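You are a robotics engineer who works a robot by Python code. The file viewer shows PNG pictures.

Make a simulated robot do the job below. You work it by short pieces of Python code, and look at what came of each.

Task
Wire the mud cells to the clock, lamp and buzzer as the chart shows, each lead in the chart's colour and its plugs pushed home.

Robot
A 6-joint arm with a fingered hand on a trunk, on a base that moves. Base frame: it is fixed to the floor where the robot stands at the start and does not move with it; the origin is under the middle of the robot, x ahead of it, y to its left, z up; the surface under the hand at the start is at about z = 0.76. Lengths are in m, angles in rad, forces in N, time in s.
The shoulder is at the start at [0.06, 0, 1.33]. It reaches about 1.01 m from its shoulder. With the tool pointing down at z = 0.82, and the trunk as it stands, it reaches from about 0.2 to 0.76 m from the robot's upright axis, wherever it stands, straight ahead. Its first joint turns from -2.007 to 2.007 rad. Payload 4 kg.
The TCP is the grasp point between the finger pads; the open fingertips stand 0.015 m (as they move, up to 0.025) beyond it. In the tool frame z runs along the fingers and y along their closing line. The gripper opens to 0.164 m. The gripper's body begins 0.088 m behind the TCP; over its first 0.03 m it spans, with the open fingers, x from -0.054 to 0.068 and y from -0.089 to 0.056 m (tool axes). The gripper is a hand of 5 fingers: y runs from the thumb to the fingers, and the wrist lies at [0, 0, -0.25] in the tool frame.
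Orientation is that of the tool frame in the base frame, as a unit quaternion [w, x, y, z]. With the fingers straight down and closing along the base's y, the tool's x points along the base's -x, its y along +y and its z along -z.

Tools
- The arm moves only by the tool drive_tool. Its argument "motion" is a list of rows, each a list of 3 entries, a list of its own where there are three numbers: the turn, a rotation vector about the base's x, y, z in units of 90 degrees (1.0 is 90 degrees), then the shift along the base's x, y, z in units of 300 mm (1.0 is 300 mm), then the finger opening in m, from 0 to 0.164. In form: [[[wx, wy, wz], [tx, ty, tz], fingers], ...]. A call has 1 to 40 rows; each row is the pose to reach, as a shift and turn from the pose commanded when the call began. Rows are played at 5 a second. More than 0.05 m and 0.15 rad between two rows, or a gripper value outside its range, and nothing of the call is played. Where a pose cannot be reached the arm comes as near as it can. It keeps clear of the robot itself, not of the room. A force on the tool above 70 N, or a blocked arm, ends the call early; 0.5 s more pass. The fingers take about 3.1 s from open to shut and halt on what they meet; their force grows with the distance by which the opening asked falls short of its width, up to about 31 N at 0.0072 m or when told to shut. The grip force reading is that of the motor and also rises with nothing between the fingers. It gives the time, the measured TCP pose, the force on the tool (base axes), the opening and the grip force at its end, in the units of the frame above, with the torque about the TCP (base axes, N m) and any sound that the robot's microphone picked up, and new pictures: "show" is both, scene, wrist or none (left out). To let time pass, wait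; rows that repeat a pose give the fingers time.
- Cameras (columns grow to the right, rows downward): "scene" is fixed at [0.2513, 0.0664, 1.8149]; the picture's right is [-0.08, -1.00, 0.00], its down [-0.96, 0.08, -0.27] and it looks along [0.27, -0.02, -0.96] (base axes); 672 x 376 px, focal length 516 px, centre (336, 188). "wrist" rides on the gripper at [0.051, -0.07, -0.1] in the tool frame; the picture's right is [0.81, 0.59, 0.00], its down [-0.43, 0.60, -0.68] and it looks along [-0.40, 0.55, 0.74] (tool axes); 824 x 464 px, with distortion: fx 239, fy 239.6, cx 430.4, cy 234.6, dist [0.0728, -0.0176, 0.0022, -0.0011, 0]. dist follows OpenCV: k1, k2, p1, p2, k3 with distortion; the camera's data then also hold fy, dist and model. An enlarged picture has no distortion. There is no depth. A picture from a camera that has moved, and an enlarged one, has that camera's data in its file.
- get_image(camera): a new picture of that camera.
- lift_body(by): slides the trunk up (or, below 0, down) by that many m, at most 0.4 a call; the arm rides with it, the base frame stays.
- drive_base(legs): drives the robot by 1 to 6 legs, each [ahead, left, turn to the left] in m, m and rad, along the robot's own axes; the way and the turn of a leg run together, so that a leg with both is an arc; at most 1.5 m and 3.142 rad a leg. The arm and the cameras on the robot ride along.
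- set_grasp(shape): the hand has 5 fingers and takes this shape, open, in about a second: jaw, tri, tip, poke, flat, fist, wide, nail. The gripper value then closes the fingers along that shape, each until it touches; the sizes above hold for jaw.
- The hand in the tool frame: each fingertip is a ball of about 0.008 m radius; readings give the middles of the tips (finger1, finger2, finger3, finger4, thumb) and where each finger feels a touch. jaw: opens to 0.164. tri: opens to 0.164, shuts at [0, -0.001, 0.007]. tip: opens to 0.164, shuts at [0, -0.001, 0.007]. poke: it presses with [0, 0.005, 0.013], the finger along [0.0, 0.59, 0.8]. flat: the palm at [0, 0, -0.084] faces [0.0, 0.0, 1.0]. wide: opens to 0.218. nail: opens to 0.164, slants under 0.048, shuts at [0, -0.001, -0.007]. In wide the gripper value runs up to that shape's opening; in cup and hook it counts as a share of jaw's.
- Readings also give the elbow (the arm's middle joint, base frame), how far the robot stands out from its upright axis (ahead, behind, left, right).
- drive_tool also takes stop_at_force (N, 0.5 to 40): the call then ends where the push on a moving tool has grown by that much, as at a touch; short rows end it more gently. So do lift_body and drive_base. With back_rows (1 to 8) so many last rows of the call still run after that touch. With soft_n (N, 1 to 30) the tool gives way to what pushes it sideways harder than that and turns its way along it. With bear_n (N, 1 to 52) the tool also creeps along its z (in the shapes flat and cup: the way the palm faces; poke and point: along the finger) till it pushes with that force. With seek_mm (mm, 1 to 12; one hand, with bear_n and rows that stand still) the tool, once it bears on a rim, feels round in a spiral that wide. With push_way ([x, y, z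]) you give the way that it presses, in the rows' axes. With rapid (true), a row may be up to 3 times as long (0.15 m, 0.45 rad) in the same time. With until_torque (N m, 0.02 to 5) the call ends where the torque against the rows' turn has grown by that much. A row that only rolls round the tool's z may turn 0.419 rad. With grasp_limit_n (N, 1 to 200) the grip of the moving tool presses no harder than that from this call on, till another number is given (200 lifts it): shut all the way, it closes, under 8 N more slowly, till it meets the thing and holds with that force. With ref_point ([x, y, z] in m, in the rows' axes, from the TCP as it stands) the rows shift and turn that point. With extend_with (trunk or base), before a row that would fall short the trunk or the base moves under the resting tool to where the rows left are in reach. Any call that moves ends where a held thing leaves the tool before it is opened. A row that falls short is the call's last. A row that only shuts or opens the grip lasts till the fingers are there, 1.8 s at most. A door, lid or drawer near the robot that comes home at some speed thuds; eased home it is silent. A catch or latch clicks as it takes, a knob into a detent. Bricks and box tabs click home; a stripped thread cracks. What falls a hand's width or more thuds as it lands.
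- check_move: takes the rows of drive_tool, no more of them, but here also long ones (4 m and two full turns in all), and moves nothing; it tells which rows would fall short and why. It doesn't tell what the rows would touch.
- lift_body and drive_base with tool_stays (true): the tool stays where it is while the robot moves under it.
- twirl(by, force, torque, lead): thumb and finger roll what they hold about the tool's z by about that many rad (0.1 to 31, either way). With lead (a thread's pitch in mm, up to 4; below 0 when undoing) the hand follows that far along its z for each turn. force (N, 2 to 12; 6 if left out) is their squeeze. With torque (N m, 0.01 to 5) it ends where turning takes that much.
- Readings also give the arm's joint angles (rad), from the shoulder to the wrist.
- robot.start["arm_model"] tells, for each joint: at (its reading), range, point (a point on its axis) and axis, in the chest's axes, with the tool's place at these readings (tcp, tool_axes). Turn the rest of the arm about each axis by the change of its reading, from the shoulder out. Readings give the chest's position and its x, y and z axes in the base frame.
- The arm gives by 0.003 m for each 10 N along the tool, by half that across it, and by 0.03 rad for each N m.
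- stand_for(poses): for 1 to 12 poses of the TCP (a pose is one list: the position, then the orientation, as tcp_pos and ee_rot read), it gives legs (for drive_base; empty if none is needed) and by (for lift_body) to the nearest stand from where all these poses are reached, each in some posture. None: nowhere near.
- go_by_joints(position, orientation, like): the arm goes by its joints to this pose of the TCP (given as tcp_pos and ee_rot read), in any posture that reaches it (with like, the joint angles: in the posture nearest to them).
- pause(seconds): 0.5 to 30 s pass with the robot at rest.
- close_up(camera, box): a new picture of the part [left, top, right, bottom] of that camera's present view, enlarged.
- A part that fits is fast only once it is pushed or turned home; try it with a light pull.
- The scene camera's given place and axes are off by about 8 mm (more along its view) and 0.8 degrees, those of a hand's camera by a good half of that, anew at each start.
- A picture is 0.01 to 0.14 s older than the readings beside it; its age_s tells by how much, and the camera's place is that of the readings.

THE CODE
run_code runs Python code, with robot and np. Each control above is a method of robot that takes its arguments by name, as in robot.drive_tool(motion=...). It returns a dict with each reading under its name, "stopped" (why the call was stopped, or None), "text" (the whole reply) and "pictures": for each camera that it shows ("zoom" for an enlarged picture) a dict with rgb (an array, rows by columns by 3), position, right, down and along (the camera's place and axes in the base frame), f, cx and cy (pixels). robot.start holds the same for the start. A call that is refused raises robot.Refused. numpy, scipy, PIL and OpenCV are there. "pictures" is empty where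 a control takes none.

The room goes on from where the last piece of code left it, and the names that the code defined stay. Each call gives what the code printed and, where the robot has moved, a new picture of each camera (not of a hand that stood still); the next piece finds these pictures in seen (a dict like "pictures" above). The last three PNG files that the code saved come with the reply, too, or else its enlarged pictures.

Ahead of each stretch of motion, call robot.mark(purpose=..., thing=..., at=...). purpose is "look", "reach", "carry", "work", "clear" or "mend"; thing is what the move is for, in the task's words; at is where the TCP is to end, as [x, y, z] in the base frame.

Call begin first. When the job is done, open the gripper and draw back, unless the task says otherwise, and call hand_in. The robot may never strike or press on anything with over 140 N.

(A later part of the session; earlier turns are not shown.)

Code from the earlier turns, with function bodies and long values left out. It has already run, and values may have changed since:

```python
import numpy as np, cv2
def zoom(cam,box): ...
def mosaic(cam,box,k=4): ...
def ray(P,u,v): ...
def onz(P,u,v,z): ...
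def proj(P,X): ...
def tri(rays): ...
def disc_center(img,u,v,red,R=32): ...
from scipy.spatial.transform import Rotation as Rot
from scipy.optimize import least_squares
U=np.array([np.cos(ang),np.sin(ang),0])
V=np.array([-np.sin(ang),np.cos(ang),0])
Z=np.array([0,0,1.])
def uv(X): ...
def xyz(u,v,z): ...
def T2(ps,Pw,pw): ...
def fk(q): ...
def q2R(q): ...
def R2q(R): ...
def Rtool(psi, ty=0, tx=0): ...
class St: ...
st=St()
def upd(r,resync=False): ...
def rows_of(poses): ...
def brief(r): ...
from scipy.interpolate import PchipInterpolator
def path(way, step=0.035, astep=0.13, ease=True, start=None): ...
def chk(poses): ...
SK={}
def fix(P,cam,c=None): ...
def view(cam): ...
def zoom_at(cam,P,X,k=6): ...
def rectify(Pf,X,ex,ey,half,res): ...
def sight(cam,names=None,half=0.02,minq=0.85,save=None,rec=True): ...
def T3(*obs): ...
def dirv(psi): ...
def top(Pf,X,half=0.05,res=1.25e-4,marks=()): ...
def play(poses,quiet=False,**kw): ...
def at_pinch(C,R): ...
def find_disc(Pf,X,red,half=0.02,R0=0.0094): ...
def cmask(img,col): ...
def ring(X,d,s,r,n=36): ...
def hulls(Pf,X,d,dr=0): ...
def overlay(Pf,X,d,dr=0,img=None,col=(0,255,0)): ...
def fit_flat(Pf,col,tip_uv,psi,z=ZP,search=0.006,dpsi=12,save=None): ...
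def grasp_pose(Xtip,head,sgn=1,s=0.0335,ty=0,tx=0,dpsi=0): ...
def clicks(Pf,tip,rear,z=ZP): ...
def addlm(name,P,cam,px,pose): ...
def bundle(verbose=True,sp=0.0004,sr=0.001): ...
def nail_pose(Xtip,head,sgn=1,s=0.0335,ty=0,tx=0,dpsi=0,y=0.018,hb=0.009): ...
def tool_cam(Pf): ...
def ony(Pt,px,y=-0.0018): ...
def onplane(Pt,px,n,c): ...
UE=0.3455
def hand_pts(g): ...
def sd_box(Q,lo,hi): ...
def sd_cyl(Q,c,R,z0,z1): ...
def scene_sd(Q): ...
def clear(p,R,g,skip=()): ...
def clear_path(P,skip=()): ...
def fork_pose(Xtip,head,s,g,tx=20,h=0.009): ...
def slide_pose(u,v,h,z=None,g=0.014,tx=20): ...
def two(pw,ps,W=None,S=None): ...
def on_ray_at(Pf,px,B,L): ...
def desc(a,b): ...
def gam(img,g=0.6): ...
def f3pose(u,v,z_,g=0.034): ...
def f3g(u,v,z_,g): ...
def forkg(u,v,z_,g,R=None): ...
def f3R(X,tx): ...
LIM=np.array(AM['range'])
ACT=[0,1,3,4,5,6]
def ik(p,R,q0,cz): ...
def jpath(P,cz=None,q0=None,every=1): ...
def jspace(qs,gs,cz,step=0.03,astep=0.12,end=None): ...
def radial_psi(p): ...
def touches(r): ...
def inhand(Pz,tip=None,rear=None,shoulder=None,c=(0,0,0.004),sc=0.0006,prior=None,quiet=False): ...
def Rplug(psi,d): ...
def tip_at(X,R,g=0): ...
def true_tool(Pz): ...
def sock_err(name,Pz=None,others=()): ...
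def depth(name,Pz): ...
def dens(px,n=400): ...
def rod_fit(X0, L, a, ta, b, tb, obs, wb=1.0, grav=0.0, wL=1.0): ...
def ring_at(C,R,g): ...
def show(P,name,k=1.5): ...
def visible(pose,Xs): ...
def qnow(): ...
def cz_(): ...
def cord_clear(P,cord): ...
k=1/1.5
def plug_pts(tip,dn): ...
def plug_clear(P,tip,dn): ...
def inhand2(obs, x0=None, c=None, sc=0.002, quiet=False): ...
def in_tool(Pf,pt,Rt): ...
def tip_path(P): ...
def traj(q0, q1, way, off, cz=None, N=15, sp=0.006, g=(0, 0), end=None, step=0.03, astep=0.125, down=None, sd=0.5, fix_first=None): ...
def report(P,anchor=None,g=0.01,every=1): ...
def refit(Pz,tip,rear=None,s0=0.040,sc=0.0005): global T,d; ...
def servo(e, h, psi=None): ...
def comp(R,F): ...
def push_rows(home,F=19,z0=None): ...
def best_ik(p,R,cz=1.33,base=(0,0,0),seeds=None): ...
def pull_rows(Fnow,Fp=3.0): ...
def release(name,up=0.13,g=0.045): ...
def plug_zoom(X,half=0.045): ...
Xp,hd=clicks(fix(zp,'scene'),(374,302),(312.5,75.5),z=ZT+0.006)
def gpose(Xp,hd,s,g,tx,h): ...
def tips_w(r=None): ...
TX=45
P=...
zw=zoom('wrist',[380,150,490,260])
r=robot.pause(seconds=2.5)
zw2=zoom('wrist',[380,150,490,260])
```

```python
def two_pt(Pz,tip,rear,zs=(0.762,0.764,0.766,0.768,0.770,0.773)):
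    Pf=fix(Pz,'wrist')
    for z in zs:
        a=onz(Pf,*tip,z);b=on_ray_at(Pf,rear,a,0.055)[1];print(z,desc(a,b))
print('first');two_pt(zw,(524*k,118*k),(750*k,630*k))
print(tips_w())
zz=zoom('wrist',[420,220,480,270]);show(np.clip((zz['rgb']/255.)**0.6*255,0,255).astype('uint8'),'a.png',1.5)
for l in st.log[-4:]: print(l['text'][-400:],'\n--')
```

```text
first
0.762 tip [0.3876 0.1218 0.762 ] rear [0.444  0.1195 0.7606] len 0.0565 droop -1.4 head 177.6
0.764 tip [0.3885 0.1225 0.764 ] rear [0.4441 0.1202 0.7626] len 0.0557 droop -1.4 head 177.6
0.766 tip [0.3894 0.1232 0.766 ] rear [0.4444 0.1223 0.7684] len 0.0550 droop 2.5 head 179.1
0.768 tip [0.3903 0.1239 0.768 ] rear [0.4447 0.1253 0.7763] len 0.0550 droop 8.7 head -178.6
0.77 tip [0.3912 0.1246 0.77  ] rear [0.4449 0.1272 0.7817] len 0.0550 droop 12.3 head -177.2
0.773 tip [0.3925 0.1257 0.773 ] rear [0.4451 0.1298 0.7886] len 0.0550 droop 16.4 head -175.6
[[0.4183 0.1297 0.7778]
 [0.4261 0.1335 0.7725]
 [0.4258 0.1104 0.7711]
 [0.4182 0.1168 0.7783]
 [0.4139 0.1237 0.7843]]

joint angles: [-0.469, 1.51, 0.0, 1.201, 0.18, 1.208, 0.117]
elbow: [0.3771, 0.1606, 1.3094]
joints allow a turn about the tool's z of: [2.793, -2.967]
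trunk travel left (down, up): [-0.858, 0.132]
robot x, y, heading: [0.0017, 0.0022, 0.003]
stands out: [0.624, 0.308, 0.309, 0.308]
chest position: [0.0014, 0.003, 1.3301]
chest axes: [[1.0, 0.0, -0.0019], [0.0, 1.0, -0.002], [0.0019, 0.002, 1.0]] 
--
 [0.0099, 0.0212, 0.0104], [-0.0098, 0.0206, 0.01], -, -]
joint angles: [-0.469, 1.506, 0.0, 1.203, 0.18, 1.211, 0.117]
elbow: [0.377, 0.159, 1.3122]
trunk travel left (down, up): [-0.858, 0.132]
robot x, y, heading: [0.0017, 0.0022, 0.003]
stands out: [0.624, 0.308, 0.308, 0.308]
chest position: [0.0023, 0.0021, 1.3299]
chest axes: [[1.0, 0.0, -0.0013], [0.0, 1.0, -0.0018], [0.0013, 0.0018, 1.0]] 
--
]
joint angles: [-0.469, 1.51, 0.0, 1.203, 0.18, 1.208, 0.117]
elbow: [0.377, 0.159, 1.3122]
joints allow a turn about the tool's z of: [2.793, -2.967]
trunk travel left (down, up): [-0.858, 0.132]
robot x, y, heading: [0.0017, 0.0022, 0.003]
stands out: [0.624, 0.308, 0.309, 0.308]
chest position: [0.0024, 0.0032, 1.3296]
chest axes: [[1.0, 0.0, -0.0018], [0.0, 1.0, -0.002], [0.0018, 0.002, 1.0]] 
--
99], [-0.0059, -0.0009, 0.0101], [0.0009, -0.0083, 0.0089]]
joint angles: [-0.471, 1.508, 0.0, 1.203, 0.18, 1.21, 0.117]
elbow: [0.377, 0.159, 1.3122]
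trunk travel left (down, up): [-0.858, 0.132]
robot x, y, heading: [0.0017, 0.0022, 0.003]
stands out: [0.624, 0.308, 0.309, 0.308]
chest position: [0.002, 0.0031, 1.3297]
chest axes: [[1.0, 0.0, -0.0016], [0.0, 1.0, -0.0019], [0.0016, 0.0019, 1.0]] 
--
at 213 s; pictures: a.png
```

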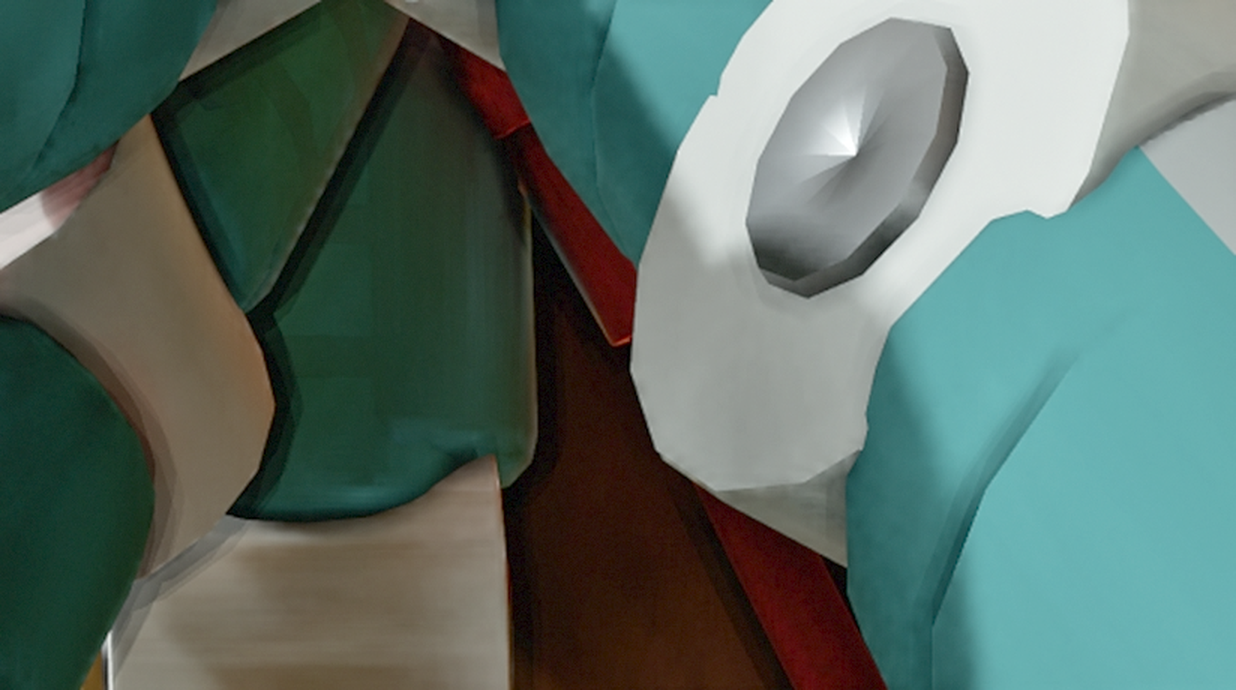

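```python
Pt=tool_cam(zw)
for nm,tp_,rr in (('first pinch',(468,120),(746,636)),('after release',(535,132),(770,636)),('2nd close',(524,118),(750,630)),('hanging grasp',(467,95),(697,604))):
    for x0 in (-0.002,-0.001,0.0):
        def res(x):
            dd=np.array([x[3],x[4],1.]);dd/=np.linalg.norm(dd)
            return list((proj(Pt,x[:3])-np.array(tp_)*k))+list(proj(Pt,x[:3]-0.055*dd)-np.array(rr)*k)+[(x[0]-0.04*dd[0]-x0)*1e4]
        s=least_squares(res,[0,-0.02,0.03,0,-0.7],x_scale=[.001]*3+[.03]*2);dd=np.r_[s.x[3:],1];dd/=np.linalg.norm(dd);T_=s.x[:3]
        n=np.array([0,-dd[2],dd[1]]);c=np.array([0,0.0105,0.0019]) if nm=='first pinch' else (np.array([0,0.0085,0.0026]) if nm[0]=='h' else np.array([0,0.0157,0.0074]) if nm[0]=='a' else np.array([0,0.0118,0.0055]))
        print(nm,x0,T_.round(4),dd.round(3),'tilt %.1f'%np.degrees(np.arccos(dd[2])),'axis above f2/f3 %.4f'%((T_-c)@n),'s %.4f'%((T_-c)@dd))
```

```text
first pinch -0.002 [ 0.0005 -0.0202  0.0273] [ 0.059 -0.887  0.459] tilt 62.7 axis above f2/f3 -0.0085 s 0.0389
first pinch -0.001 [-0.0005 -0.0193  0.0303] [ 0.012 -0.824  0.567] tilt 55.5 axis above f2/f3 -0.0065 s 0.0406
first pinch 0.0 [-0.001  -0.0189  0.0316] [-0.025 -0.761  0.648] tilt 49.6 axis above f2/f3 -0.0036 s 0.0416
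after release -0.002 [ 0.0023 -0.0128  0.0342] [ 0.105 -0.867  0.487] tilt 60.9 axis above f2/f3 -0.0094 s 0.0380
after release -0.001 [ 0.0019 -0.0124  0.0359] [ 0.073 -0.823  0.564] tilt 55.7 axis above f2/f3 -0.0076 s 0.0393
after release 0.0 [ 0.0012 -0.0116  0.0378] [ 0.031 -0.749  0.661] tilt 48.6 axis above f2/f3 -0.0047 s 0.0407
2nd close -0.002 [ 0.0023 -0.0147  0.0347] [ 0.109 -0.843  0.527] tilt 58.2 axis above f2/f3 -0.0106 s 0.0380
2nd close -0.001 [ 0.0014 -0.0136  0.0376] [ 0.059 -0.761  0.646] tilt 49.8 axis above f2/f3 -0.0080 s 0.0401
2nd close 0.0 [ 0.0013 -0.0135  0.0379] [ 0.032 -0.71   0.704] tilt 45.3 axis above f2/f3 -0.0052 s 0.0407
hanging grasp -0.002 [-0.002  -0.0184  0.0386] [ 0.    -0.674  0.738] tilt 42.4 axis above f2/f3 -0.0044 s 0.0447
hanging grasp -0.001 [-0.0017 -0.0187  0.0377] [-0.017 -0.64   0.768] tilt 39.8 axis above f2/f3 -0.0016 s 0.0444
hanging grasp 0.0 [-0.0013 -0.0191  0.0366] [-0.032 -0.608  0.793] tilt 37.5 axis above f2/f3 0.0012 s 0.0438
at 213 s; pictures: none, as the robot has not moved
```

```python
Xp=xyz(0.384,0.1225,0.766);hd=179.5
e=gpose(Xp,hd,0.058,0.021,45,0.009)
robot.mark(purpose='mend',thing='red lead, first plug: fork behind it',at=[float(a) for a in e[0]])
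P=[(st.p+0.004*Z,st.R,0.012),(st.p+0.008*Z+0.003*U,st.R,0.024),gpose(Xp,hd,0.05,0.032,45,0.016),gpose(Xp,hd,0.058,0.032,45,0.012),gpose(Xp,hd,0.058,0.028,45,0.0095),e]
r=play(P,grasp_limit_n=200);print(tips_w())
zw=zoom('wrist',[360,140,520,300]);o=overlay(fix(zw,'wrist'),Xp,dirv(hd));show(o,'w.png',1.5)
```

```text
t 214.7 uvz [0.4353 0.122  0.7855] err mm [-1.  -0.2  1. ] deg [-0.77  0.02  0.35] F [-0.4, 0.4, 1.6] T [0.05, 0.02, 0.0] gap 0.0224 grip 0.1 stopped None
  q [-0.466, 1.522, 0.0, 1.159, 0.175, 1.239, 0.12] chest [0.0021, 0.0031, 1.3297]
   fingertips: [[0.017, -0.0057, 0.0058], [0.0108, 0.0157, 0.0047], [-0.0111, 0.0151, 0.0043], [-0.017, -0.0053, 0.0074], [0.0002, -0.0182, 0.007]]
   touch: [-, [0.0053, 0.0164, 0.0075], [-0.0047, 0.0154, 0.0058], -, -]
   joints allow a turn about the tool's z of: [2.793, -3.142]
[[0.4272 0.1391 0.7852]
 [0.4431 0.1326 0.7709]
 [0.4429 0.1107 0.7719]
 [0.4263 0.1051 0.7843]
 [0.4175 0.1224 0.7935]]
at 215 s; pictures: scene, wrist, w.png
```

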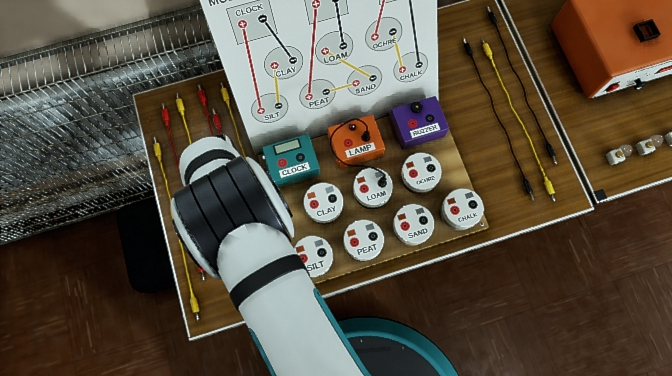

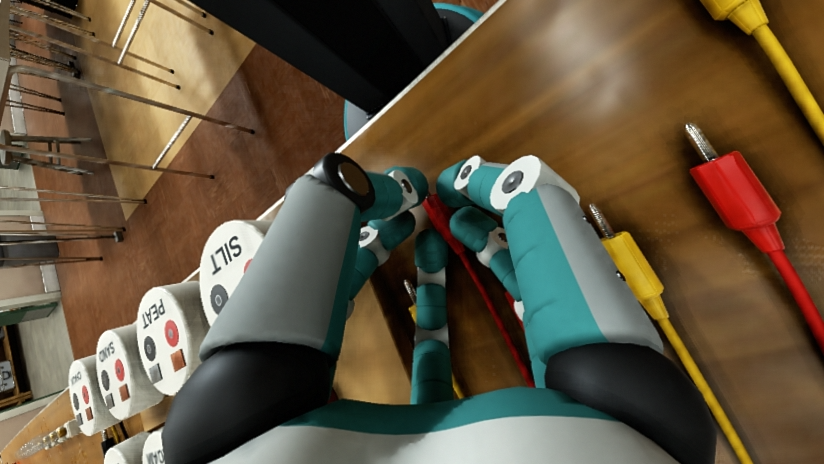

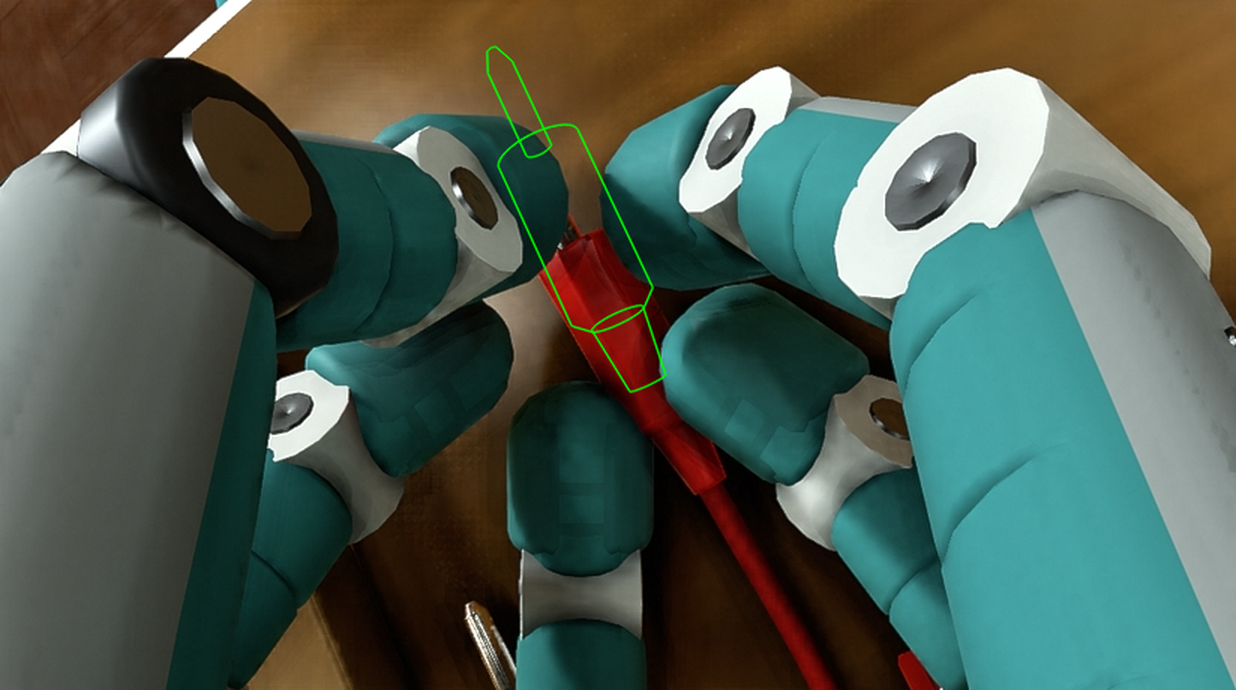

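```python
Wf=fix(zw,'wrist');a=onz(Wf,710*k,487*k,0.766);b=onz(Wf,575*k,245*k,0.766);print(uv(a),uv(b),np.linalg.norm(a-b))
hd=179.5;Xp=a+0.055*dirv(hd);print(uv(Xp))
Xe=xyz(UE-0.044,uv(Xp)[1],0.766)
P=[(st.p,st.R,0.036),gpose(Xp,hd,0.05,0.036,44,0.011),gpose(Xp,hd,0.06,0.034,42,0.0105),gpose(Xp,hd,0.06,0.027,41,0.0095),gpose(Xp,hd,0.059,0.020,40,0.0092)]
e=gpose(Xe,180,0.052,0.020,38,0.0092)
robot.mark(purpose='work',thing='red lead: slide first plug to the table edge',at=[float(a) for a in e[0]])
P2=path([gpose(Xp,hd,0.052,0.020,40,0.0092),e],start=P[-1],step=0.012)
r=play(P+P2);print(tips_w())
zw=zoom('wrist',[360,140,520,300]);o=overlay(fix(zw,'wrist'),Xe,dirv(180));show(o,'w.png',1.5)
```

```text
[0.4559 0.1237 0.766 ] [0.4162 0.1211 0.766 ] 0.03981676677134572
[0.4009 0.1242 0.766 ]
t 218.8 uvz [0.3452 0.1246 0.7831] err mm [-1.2  0.2 -0.6] deg [-0.22  0.11  0.17] F [0.9, -0.6, 0.6] T [-0.05, 0.0, 0.03] gap 0.0195 grip 0.0 stopped None
  q [-0.529, 1.34, 0.0, 1.628, 0.246, 0.831, 0.073] chest [0.002, 0.0032, 1.3296]
   fingertips: [[0.0173, -0.0062, 0.0073], [0.011, 0.0144, 0.0072], [-0.0111, 0.0148, 0.0062], [-0.017, -0.0053, 0.0074], [0.0002, -0.0182, 0.007]]
   joints allow a turn about the tool's z of: [2.793, -2.967]
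[[0.3358 0.1419 0.7811]
 [0.352  0.1356 0.7685]
 [0.353  0.1135 0.7691]
 [0.3365 0.1076 0.7806]
 [0.3266 0.1248 0.7888]]
at 219 s; pictures: scene, wrist, w.png
```

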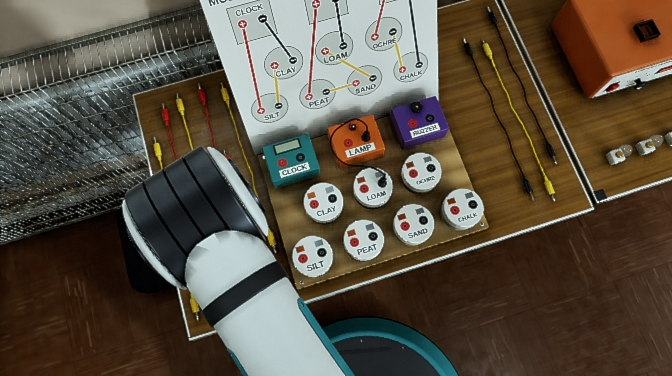

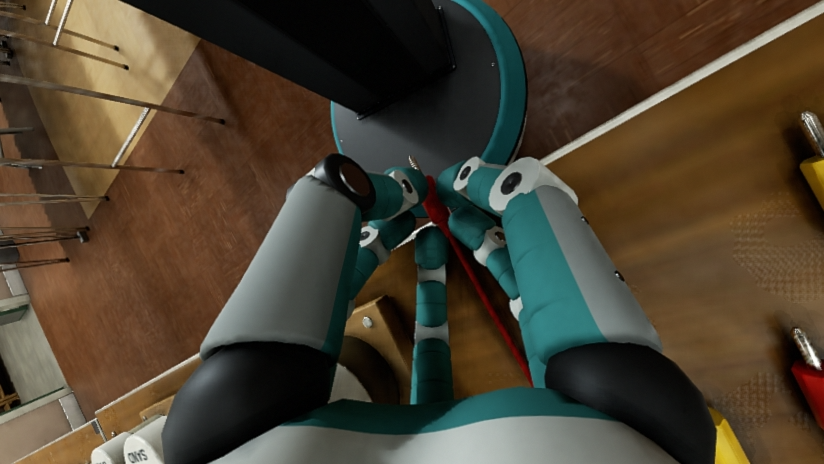

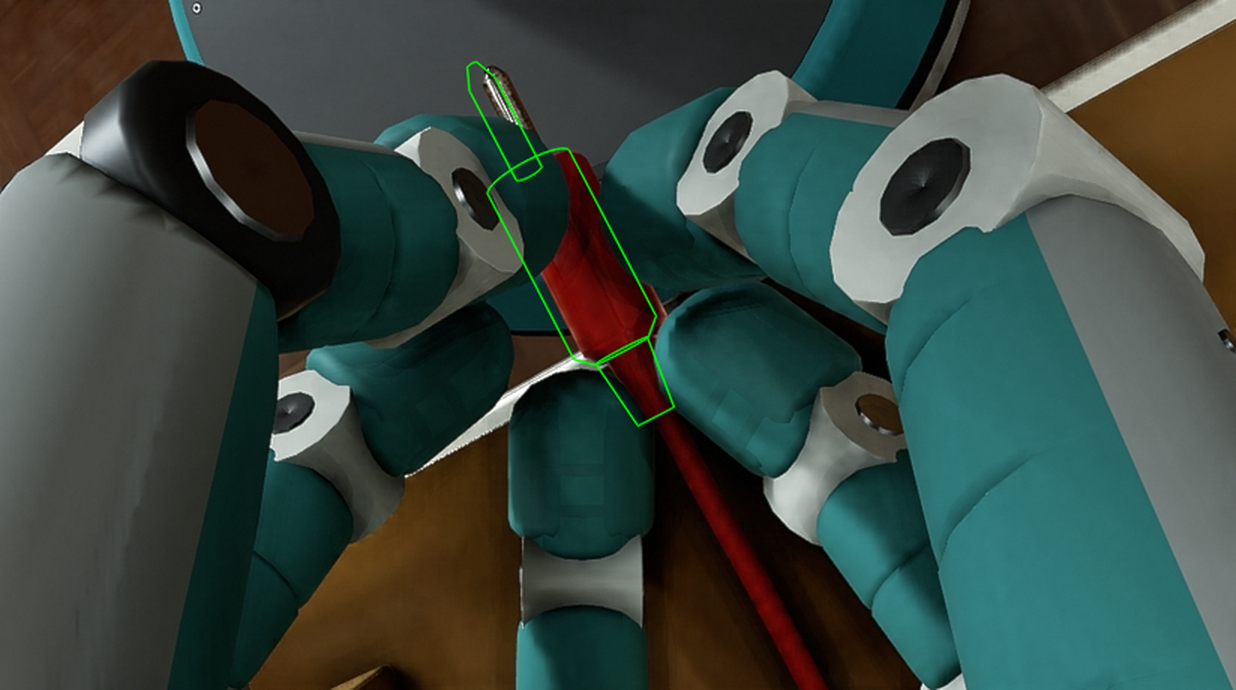

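```python
zs=plug_zoom(xyz(0.33,0.124,0.766));show(zs,'a.png',1.5)
Wf=fix(zw,'wrist')
def onv(P,px,v):
    d_=ray(P,*px);return P['position']+d_*(v-P['position']@V)/(d_@V)
for v in (0.1235,0.1245,0.1255):
    a=onv(Wf,(490*k,68*k),v);b=onv(Wf,(622*k,348*k),v);print(v,desc(a,b),[uv(onv(Wf,(x*k,y*k),v)).round(4) for x,y in ((675,440),(720,525),(790,650))])
```

```text
0.1235 tip [0.3002 0.1235 0.7579] rear [0.3458 0.1235 0.7635] len 0.0460 droop 6.9 head 180.0 [array([0.3608, 0.1235, 0.7617]), array([0.3744, 0.1235, 0.7615]), array([0.3949, 0.1235, 0.7597])]
0.1245 tip [0.3013 0.1245 0.7608] rear [0.346  0.1245 0.7662] len 0.0450 droop 6.9 head -180.0 [array([0.3606, 0.1245, 0.7645]), array([0.374 , 0.1245, 0.7643]), array([0.3941, 0.1245, 0.7626])]
0.1255 tip [0.3024 0.1255 0.7637] rear [0.3462 0.1255 0.769 ] len 0.0441 droop 6.9 head 180.0 [array([0.3605, 0.1255, 0.7673]), array([0.3735, 0.1255, 0.7671]), array([0.3932, 0.1255, 0.7654])]
at 219 s; pictures: a.png
```

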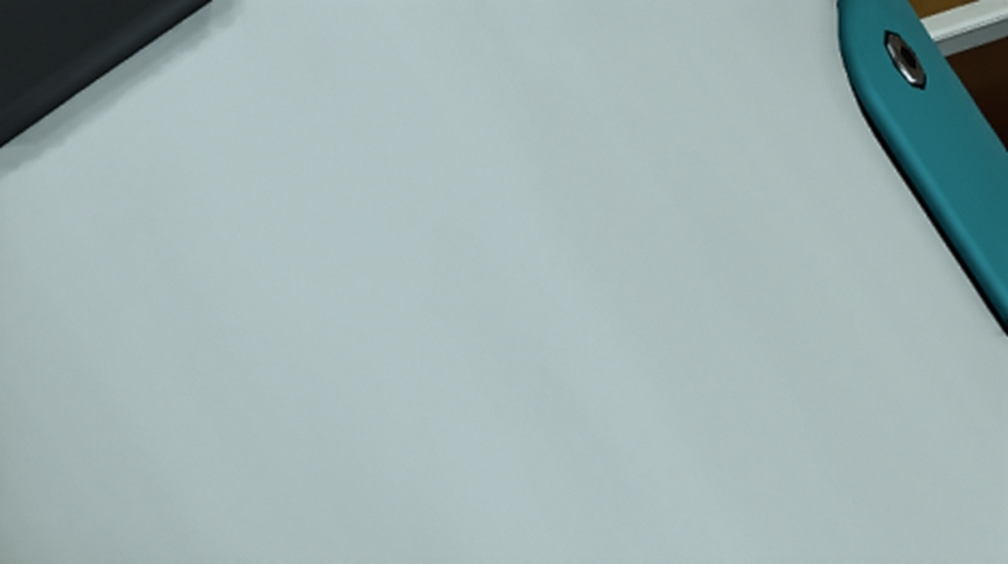

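```python
P=[gpose(Xe,180,0.054,0.028,38,0.0095),gpose(Xe,180,0.056,0.034,38,0.0092),gpose(Xe,180,0.056,0.034,38,0.0092)]
r=play(P);print(tips_w())
zw=zoom('wrist',[360,140,520,300]);o=overlay(fix(zw,'wrist'),Xe,dirv(180));show(o,'w.png',1.5)
```

```text
t 219.7 uvz [0.3454 0.1232 0.7869] err mm [-0.2 -1.  -0.3] deg [-0.22  0.11  0.17] F [0.3, -0.1, -0.2] T [0.03, 0.0, 0.0] gap 0.0331 grip 0.0 stopped None
  q [-0.529, 1.33, 0.0, 1.639, 0.246, 0.833, 0.073] chest [0.0021, 0.0032, 1.3296]
   fingertips: [[0.0229, -0.008, 0.0063], [0.0134, 0.0199, 0.0056], [-0.0152, 0.0199, 0.0071], [-0.0233, -0.0076, 0.0054], [0.0001, -0.0241, 0.0073]]
   joints allow a turn about the tool's z of: [2.793, -2.967]
[[0.3351 0.1461 0.7868]
 [0.3575 0.1366 0.7702]
 [0.3567 0.108  0.7691]
 [0.3362 0.0999 0.7874]
 [0.3219 0.1233 0.796 ]]
at 220 s; pictures: scene, wrist, w.png
```

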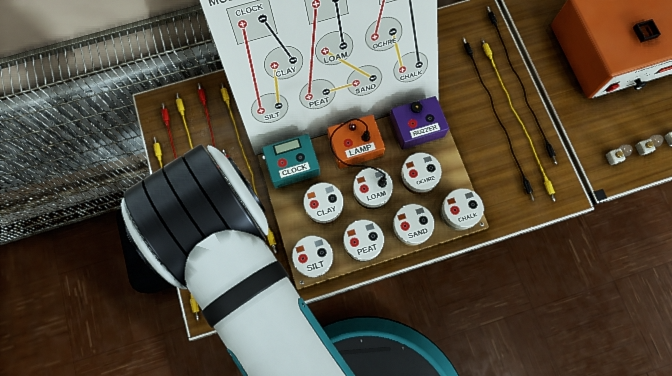

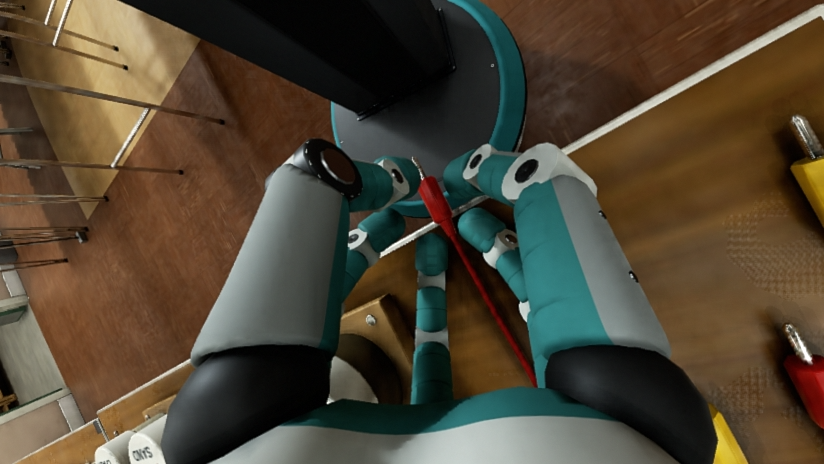

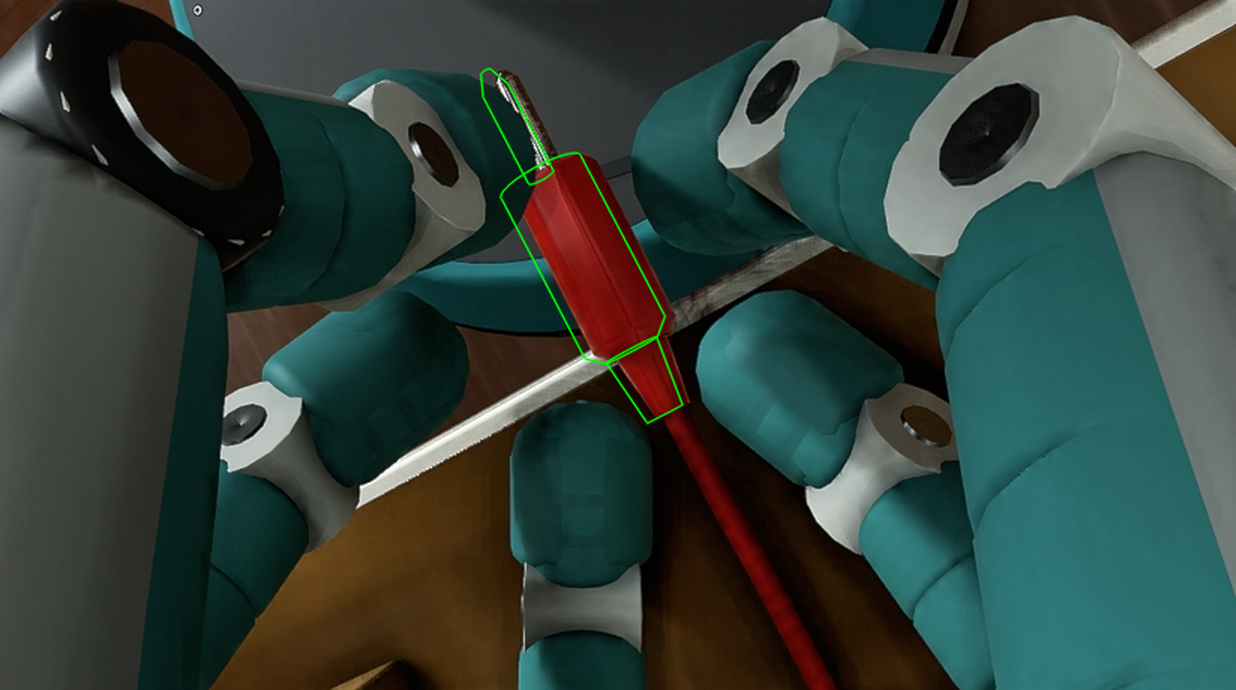

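```python
TX=45;sP=0.040
P=[gpose(Xe,180,0.050,0.040,41,0.0092),gpose(Xe,180,0.043,0.040,44,0.009),gpose(Xe,180,sP,0.040,TX,0.008)]+[gpose(Xe,180,sP,g_,TX,0.007) for g_ in (0.036,0.032,0.028,0.024)]
p,R,_=P[-1]
P+=[(p+0.0005*Z,R,0.012),(p+0.001*Z,R,0.0)]
robot.mark(purpose='reach',thing='red lead, first plug',at=[float(a) for a in p])
r=play(P,grasp_limit_n=10)
zw=zoom('wrist',[380,150,490,260]);show(zw,'a.png',1.5)
if len(touches(r))>=2 and r['finger_gap']>0.015:
    r=play(path([(p+0.006*Z+0.012*U,R,0.0),(p+0.012*Z+0.04*U,R,0.0)],step=0.012))
    zw2=zoom('wrist',[380,150,490,260]);show(zw2,'w.png',1.5)
```

```text
t 231.2 uvz [0.3342 0.1236 0.7847] err mm [-0.7 -0.7  0.3] deg [-0.35 -0.01  0.2 ] F [-0.5, 0.7, 0.1] T [0.0, -0.02, -0.03] gap 0.0306 grip 10.0 stopped None
  q [-0.524, 1.4, 0.0, 1.545, 0.244, 0.976, 0.077] chest [0.0021, 0.0032, 1.3296]
   fingertips: [[0.0109, -0.0042, 0.0008], [0.0111, 0.0101, 0.0022], [-0.0122, 0.0113, 0.0024], [-0.0101, -0.004, -0.0009], [0.0001, -0.0146, 0.0022]]
   touch: [-, [0.0065, 0.0089, 0.0096], [-0.0064, 0.011, 0.01], -, -]
   joints allow a turn about the tool's z of: [2.793, -2.967]
t 233.4 uvz [0.3736 0.1233 0.795 ] err mm [-1.1 -1.2 -0.4] deg [-0.62  0.06  0.23] F [-0.3, 0.3, -0.1] T [-0.02, 0.02, 0.0] gap 0.0306 grip 9.6 stopped None
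  q [-0.499, 1.407, 0.0, 1.438, 0.211, 1.075, 0.096] chest [0.0023, 0.0032, 1.3296]
   fingertips: [[0.0109, -0.0042, 0.0008], [0.0111, 0.0101, 0.0022], [-0.0122, 0.0113, 0.0024], [-0.0101, -0.004, -0.0009], [0.0001, -0.0146, 0.0022]]
   touch: [-, [0.0055, 0.0095, 0.0085], [-0.0071, 0.0103, 0.0098], -, -]
   joints allow a turn about the tool's z of: [2.793, -2.967]
at 234 s; pictures: scene, wrist, a.png, w.png
```

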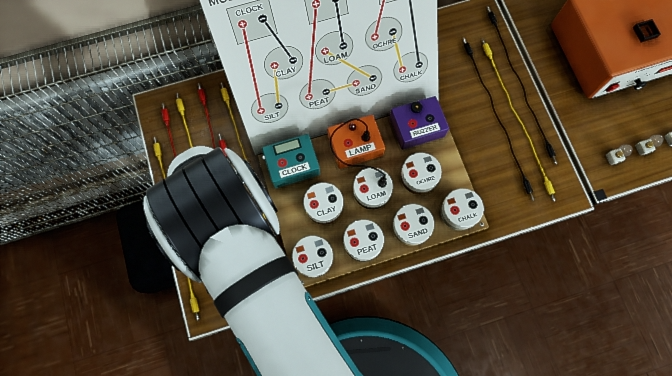

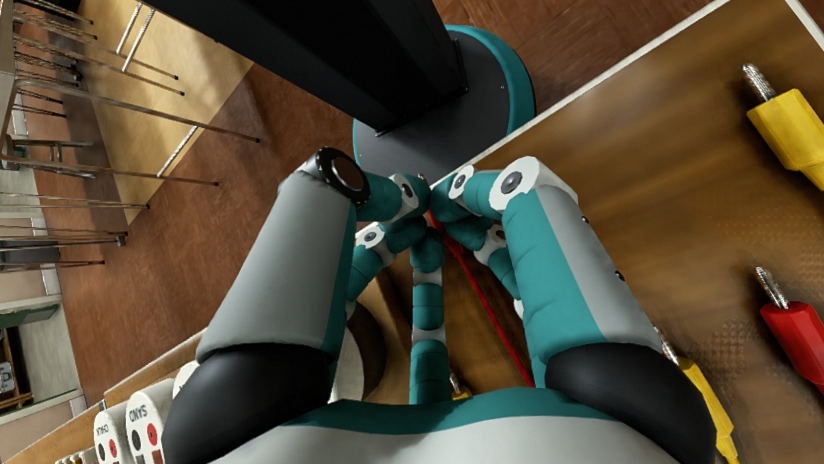

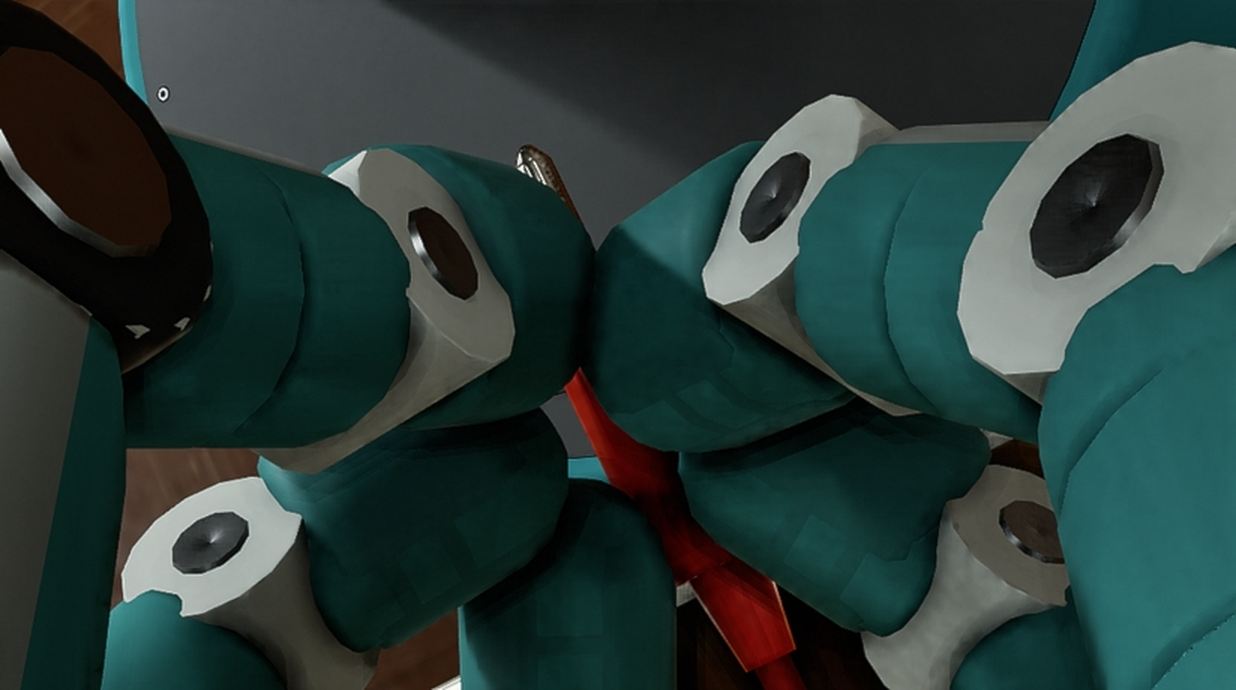

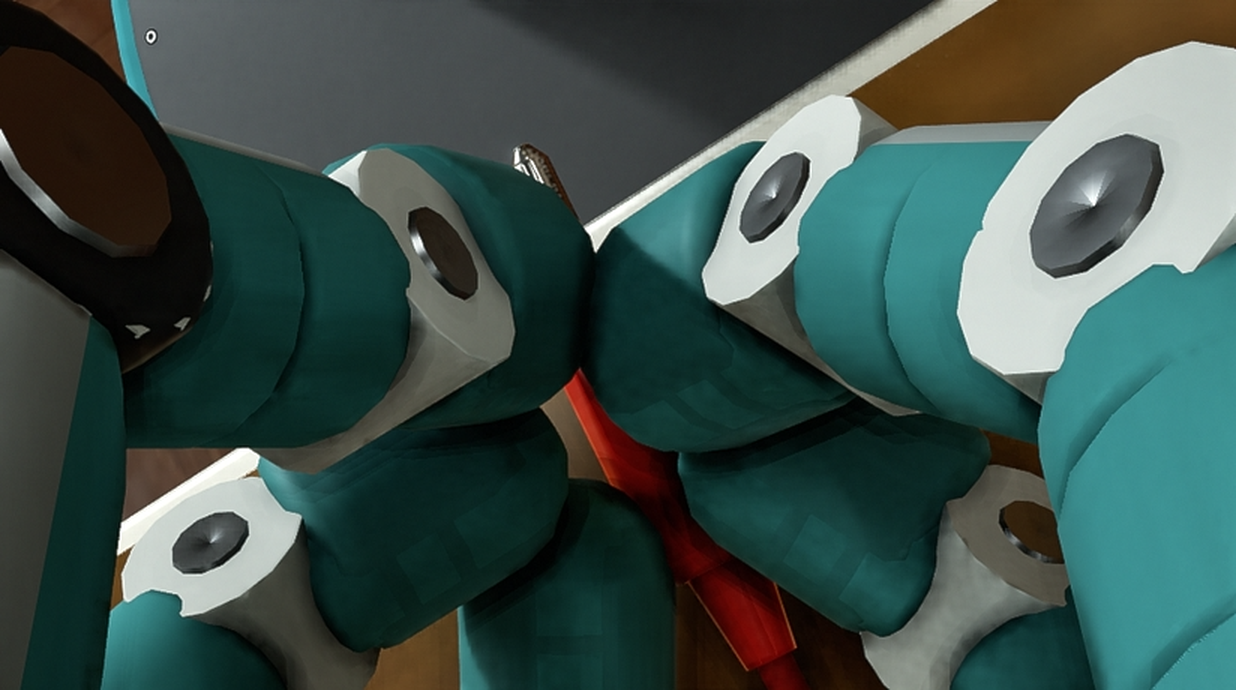

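```python
Pt=tool_cam(zw2)
tm=np.mean([np.mean(touches(l),0) for l in st.log[-2:]],0);print(tm)
T,d=inhand2([(Pt,0,(525*k,147*k),0.2),(Pt,0.055,(771*k,657*k),0.3)],x0=[0,-0.012,0.037,0,-0.8],c=tm,sc=0.0008)
print('s pinch',(T-tm)@d,'s thumb',(T-np.array([0,-0.0146,0.0022]))@d,'world dir',uv(st.mR@d))
for ps in (-45,-20,0,20,45,90):
    x=tip_at(SK['PEAT+']-0.018*Z,Rplug(ps,d),0.011);print(ps,best_ik(x[0],x[1],seeds=[[0,1.2,0,1.8,-1.2,0.8,2.2]]),best_ik(x[0],x[1],seeds=[[0,1.2,0,1.8,1.2,-0.8,-0.5]]),clear(*x),clear(*x,skip=('PEAT',)))
```

```text
[-0.0004  0.0099  0.0095]
T [ 0.0006 -0.0123  0.0345] d [-0.019 -0.674  0.738] tilt 42.4 sd [0.0003 0.0004 0.0007 0.0148 0.0502] cost 2.7
s pinch 0.03343935086079193 s thumb 0.022274140113223616 world dir [-0.9989 -0.0229 -0.0413]
-45 (np.float64(0.0), np.float64(-0.04), [-0.37, 1.26, 0.0, 1.61, -0.53, 0.97, 2.97]) (np.float64(0.0), np.float64(-0.25), [-0.37, 1.26, 0.0, 1.61, 2.61, -0.97, -0.18]) (-0.0075, 'PEAT', 'f5.0') (0.004, 'CLAY', 'f5.1')
-20 (np.float64(0.0), np.float64(0.02), [-0.49, 1.21, 0.0, 1.8, -0.88, 0.82, 3.02]) (np.float64(0.0), np.float64(-0.6), [-0.49, 1.21, 0.0, 1.8, 2.26, -0.82, -0.12]) (-0.0075, 'PEAT', 'f5.0') (-0.0012, 'SILT', 'f5.1')
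0 (np.float64(0.0), np.float64(0.18), [-0.56, 1.19, 0.0, 1.96, -1.28, 0.74, 3.18]) (np.float64(0.0), np.float64(-0.6), [-0.56, 1.19, 0.0, 1.96, 1.87, -0.74, 0.04]) (-0.0075, 'PEAT', 'f5.0') (-0.0028, 'SILT', 'f5.1')
20 (np.float64(0.0), np.float64(0.4), [-0.58, 1.18, 0.0, 2.12, -1.77, 0.76, 3.4]) (np.float64(0.0), np.float64(-0.45), [-0.58, 1.18, 0.0, 2.12, 1.38, -0.76, 0.26]) (-0.0075, 'PEAT', 'f5.0') (-0.0018, 'SILT', 'f5.1')
45 (np.float64(0.0), np.float64(0.54), [-0.5, 1.22, 0.0, 2.28, -2.36, 0.97, 3.55]) (np.float64(0.0), np.float64(-0.29), [-0.5, 1.22, 0.0, 2.28, 0.78, -0.97, 0.4]) (-0.0075, 'PEAT', 'f5.0') (0.0113, 'SILT', 'f1.0')
90 (np.float64(0.0), np.float64(0.55), [0.13, 1.27, 0.0, 2.36, -3.41, 1.21, 2.98]) (np.float64(0.0), np.float64(-0.2), [0.13, 1.27, 0.0, 2.36, -0.27, -1.21, -0.16]) (-0.0075, 'PEAT', 'f5.0') (0.0224, 'SILT', 'f1.0')
at 234 s; pictures: none, as the robot has not moved
```

```python
PSI=40;hov=tip_at(SK['PEAT+']+0.028*Z,Rplug(PSI,d),0.0)
qc=ik(hov[0],hov[1],np.array([-0.5,1.2,0,2.25,0.85,-0.9,0.4]),1.33)[0]
xa=(xyz(0.25,0.05,1.10),Rtool(95,0,38),0);qa=ik(xa[0],xa[1],qnow(),1.33)[0];print(qa.round(2),qc.round(2))
def traj_q(q0,q1,way,off,cz=None,N=15,sp=0.006,down=None,sd=0.5,fix_first=None,Q0=None,orient=None):
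    cz=cz_() if cz is None else cz;c=np.array([0.001,-0.001,cz])
    def pt(q): p,R,_=fk(q);return p+c+R@off,R
    Wp=np.array([pt(q0)[0]]+list(way)+[pt(q1)[0]]);s=np.r_[0,np.cumsum(np.linalg.norm(np.diff(Wp,axis=0),axis=1))]
    Y=PchipInterpolator(s,Wp)(np.linspace(0,s[-1],N));Q0=np.linspace(q0,q1,N) if Q0 is None else Q0;R0=pt(q0)[1]
    def knot(i,q):
        X,R=pt(q);o=[(X-Y[i])/sp]
        o.append((R@down+Z)/sd if down is not None else np.zeros(3))
        o.append(Rot.from_matrix(R@R0.T).as_rotvec()/(0.04*i) if (fix_first and i<=fix_first) else np.zeros(3))
        o.append(np.maximum(0,np.maximum(LIM[ACT,0]+0.12-q[ACT],q[ACT]-LIM[ACT,1]+0.12))/0.01);return np.concatenate(o)
    D=np.vstack([np.diff(np.eye(N),2,axis=0)/0.04,np.diff(np.eye(N),axis=0)/0.4]);Dk=np.kron(D,np.eye(6))
    def full(x): Q=Q0.copy();Q[1:-1,ACT]=x.reshape(N-2,6);return Q
    def res(x): Q=full(x);return np.concatenate([knot(i,Q[i]) for i in range(1,N-1)]+[Dk@Q[:,ACT].ravel()])
    def jac(x):
        Q=full(x);J=np.zeros((15*(N-2),6*(N-2)))
        for i in range(1,N-1):
            f=knot(i,Q[i])
            for a,j in enumerate(ACT):
                q=Q[i].copy();q[j]+=1e-5;J[15*(i-1):15*i,6*(i-1)+a]=(knot(i,q)-f)/1e-5
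        return np.vstack([J,Dk[:,6:-6]])
    return full(least_squares(res,Q0[1:-1,ACT].ravel(),jac=jac,max_nfev=30).x)
print(ACT)
Q=traj_q(qnow(),qc,[xyz(0.335,0.122,0.86),xyz(0.29,0.115,0.99),xyz(0.245,0.06,1.085),xyz(0.24,-0.02,1.06),xyz(0.26,-0.07,0.96),xyz(0.31,-0.08,0.875),xyz(0.38,-0.077,0.858)],T,N=22,fix_first=3)
P=jspace(Q,[0]*len(Q),1.33,step=0.028,astep=0.12,end=hov);report(P)
```

```text
[-0.45  0.34  0.    2.38  0.09  1.08  0.06] [-0.53  1.06  0.    2.36  0.92 -0.89  0.36]
[0, 1, 3, 4, 5, 6]
min clear (0.0278, 'table', 'f2.0') 31 rows
max dq 0.17 max e 0.0001 min margin 0.12
0 [0.342 0.125 0.794] (0.0278, 'table', 'f2.0')  dir [-1.   -0.02 -0.04] win [ 0.7 -0.  -0.7]
1 [0.341 0.125 0.821] (0.0403, 'SILT', 'f3.2')  dir [-1.   -0.02 -0.04] win [ 0.7  0.  -0.7]
2 [0.338 0.125 0.849] (0.0537, 'SILT', 'f3.2')  dir [-1.   -0.01 -0.03] win [ 0.7 -0.  -0.7]
3 [0.334 0.125 0.877] (0.0729, 'SILT', 'f3.2')  dir [-1.    0.01 -0.03] win [ 0.7 -0.  -0.7]
4 [0.326 0.124 0.904] (0.0936, 'SILT', 'f3.2')  dir [-1.    0.04 -0.01] win [ 0.7 -0.  -0.7]
5 [0.316 0.123 0.93 ] (0.1149, 'SILT', 'f3.2')  dir [-1.    0.09  0.02] win [ 0.7 -0.  -0.7]
6 [0.305 0.121 0.957] (0.1366, 'SILT', 'f3.2')  dir [-0.99  0.14  0.04] win [ 0.6 -0.1 -0.8]
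7 [0.295 0.118 0.983] (0.159, 'SILT', 'f3.2')  dir [-0.98  0.2   0.07] win [ 0.6 -0.1 -0.8]
8 [0.284 0.113 1.008] (0.1815, 'SILT', 'f3.2')  dir [-0.96  0.26  0.1 ] win [ 0.6 -0.1 -0.8]
9 [0.274 0.104 1.032] (0.2035, 'SILT', 'f3.2')  dir [-0.94  0.32  0.13] win [ 0.6 -0.2 -0.8]
10 [0.264 0.094 1.055] (0.225, 'SILT', 'f3.2')  dir [-0.91  0.37  0.15] win [ 0.5 -0.2 -0.8]
11 [0.254 0.078 1.073] (0.2445, 'SILT', 'f3.2')  dir [-0.89  0.44  0.16] win [ 0.5 -0.2 -0.8]
12 [0.246 0.057 1.083] (0.2553, 'SILT', 'f2.2')  dir [-0.85  0.51  0.15] win [ 0.5 -0.3 -0.8]
13 [0.242 0.031 1.08 ] (0.2573, 'SILT', 'f2.2')  dir [-0.82  0.57  0.1 ] win [ 0.5 -0.3 -0.8]
14 [0.241 0.006 1.072] (0.2562, 'SILT', 'f2.2')  dir [-0.78  0.62  0.04] win [ 0.5 -0.4 -0.8]
15 [ 0.242 -0.018  1.058] (0.2489, 'PEAT', 'f2.2')  dir [-0.73  0.68 -0.03] win [ 0.5 -0.5 -0.7]
16 [ 0.244 -0.038  1.036] (0.2335, 'PEAT', 'f2.1')  dir [-0.68  0.73 -0.11] win [ 0.5 -0.6 -0.7]
17 [ 0.248 -0.054  1.011] (0.2135, 'PEAT', 'f2.1')  dir [-0.62  0.76 -0.19] win [ 0.5 -0.6 -0.6]
18 [ 0.254 -0.063  0.983] (0.1897, 'PEAT', 'f2.0')  dir [-0.57  0.77 -0.28] win [ 0.5 -0.7 -0.5]
19 [ 0.263 -0.07   0.954] (0.1641, 'PEAT', 'f2.0')  dir [-0.52  0.77 -0.37] win [ 0.5 -0.8 -0.4]
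20 [ 0.275 -0.072  0.926] (0.1376, 'PEAT', 'f2.0')  dir [-0.47  0.75 -0.46] win [ 0.5 -0.8 -0.3]
21 [ 0.288 -0.075  0.901] (0.1128, 'PEAT', 'f2.0')  dir [-0.43  0.71 -0.56] win [ 0.5 -0.9 -0.2]
22 [ 0.303 -0.077  0.883] (0.0927, 'PEAT', 'f2.0')  dir [-0.4   0.64 -0.65] win [ 0.5 -0.9 -0.1]
23 [ 0.32  -0.079  0.87 ] (0.0766, 'PEAT', 'f2.0')  dir [-0.36  0.57 -0.74] win [ 0.5 -0.9  0. ]
24 [ 0.338 -0.08   0.862] (0.065, 'PEAT', 'f2.0')  dir [-0.32  0.48 -0.81] win [ 0.5 -0.9  0.1]
25 [ 0.355 -0.08   0.857] (0.0568, 'PEAT', 'f1.0')  dir [-0.28  0.4  -0.87] win [ 0.5 -0.8  0.2]
26 [ 0.371 -0.08   0.853] (0.0507, 'PEAT', 'f5.0')  dir [-0.23  0.31 -0.92] win [ 0.5 -0.8  0.3]
27 [ 0.388 -0.079  0.851] (0.0447, 'PEAT', 'f5.0')  dir [-0.17  0.22 -0.96] win [ 0.5 -0.7  0.4]
28 [ 0.402 -0.078  0.85 ] (0.0417, 'PEAT', 'f5.0')  dir [-0.11  0.13 -0.99] win [ 0.5 -0.7  0.5]
29 [ 0.416 -0.076  0.85 ] (0.0396, 'PEAT', 'f5.0')  dir [-0.04  0.04 -1.  ] win [ 0.5 -0.6  0.6]
30 [ 0.422 -0.075  0.85 ] (0.0388, 'PEAT', 'f5.0')  dir [-0.  0. -1.] win [ 0.5 -0.6  0.7]
at 234 s; pictures: none, as the robot has not moved
```

```python
Q=traj_q(qnow(),qc,[xyz(0.335,0.122,0.86),xyz(0.28,0.115,1.0),xyz(0.225,0.06,1.105),xyz(0.22,-0.02,1.075),xyz(0.25,-0.07,0.965),xyz(0.31,-0.08,0.878),xyz(0.38,-0.077,0.858)],T,N=22,fix_first=3)
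P=jspace(Q,[0]*len(Q),1.33,step=0.028,astep=0.12,end=hov);report(P,every=4)
robot.mark(purpose='carry',thing='red lead, first plug to PEAT+',at=[float(a) for a in hov[0]])
r=play(P)
zw=zoom('wrist',[380,150,490,260]);show(zw,'w.png',1.5)
```

```text
min clear (0.028, 'table', 'f2.0') 32 rows
max dq 0.17 max e 0.0002 min margin 0.12
0 [0.342 0.125 0.794] (0.028, 'table', 'f2.0')  dir [-1.   -0.02 -0.04] win [ 0.7 -0.  -0.7]
4 [0.325 0.124 0.905] (0.0958, 'SILT', 'f3.2')  dir [-1.    0.04 -0.02] win [ 0.7 -0.  -0.7]
8 [0.278 0.115 1.008] (0.1853, 'SILT', 'f3.2')  dir [-0.97  0.25  0.08] win [ 0.6 -0.1 -0.8]
12 [0.231 0.073 1.097] (0.2721, 'SILT', 'f2.2')  dir [-0.87  0.47  0.16] win [ 0.5 -0.2 -0.8]
16 [ 0.223 -0.024  1.066] (0.2627, 'PEAT', 'f2.2')  dir [-0.73  0.68 -0.04] win [ 0.5 -0.5 -0.7]
20 [ 0.253 -0.07   0.959] (0.1733, 'PEAT', 'f2.0')  dir [-0.53  0.77 -0.36] win [ 0.5 -0.8 -0.4]
24 [ 0.319 -0.079  0.873] (0.0789, 'PEAT', 'f2.0')  dir [-0.37  0.57 -0.73] win [ 0.5 -0.9 -0. ]
28 [ 0.387 -0.079  0.851] (0.0444, 'PEAT', 'f5.0')  dir [-0.18  0.22 -0.96] win [ 0.5 -0.7  0.4]
31 [ 0.422 -0.075  0.85 ] (0.0388, 'PEAT', 'f5.0')  dir [-0.  0. -1.] win [ 0.5 -0.6  0.7]
t 240.8 uvz [ 0.4115 -0.0655  0.8852] err mm [ 0.1 -0.4  1.4] deg [-0.2   0.16 -0.47] F [0.1, -0.2, -0.3] T [-0.01, 0.01, -0.03] gap 0.0 grip 10.2 stopped None
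  q [-0.525, 1.058, 0.0, 2.363, 0.923, -0.883, 0.358] chest [0.0013, 0.0028, 1.3294]
   fingertips: [[0.0072, -0.0026, 0.0097], [0.0065, 0.009, 0.0092], [-0.0053, 0.0072, 0.0115], [-0.0082, -0.0035, 0.0091], [0.0008, -0.0088, 0.0082]]
   joints allow a turn about the tool's z of: [2.618, -3.316]
   heard: thud
at 241 s; pictures: scene, wrist, w.png
```

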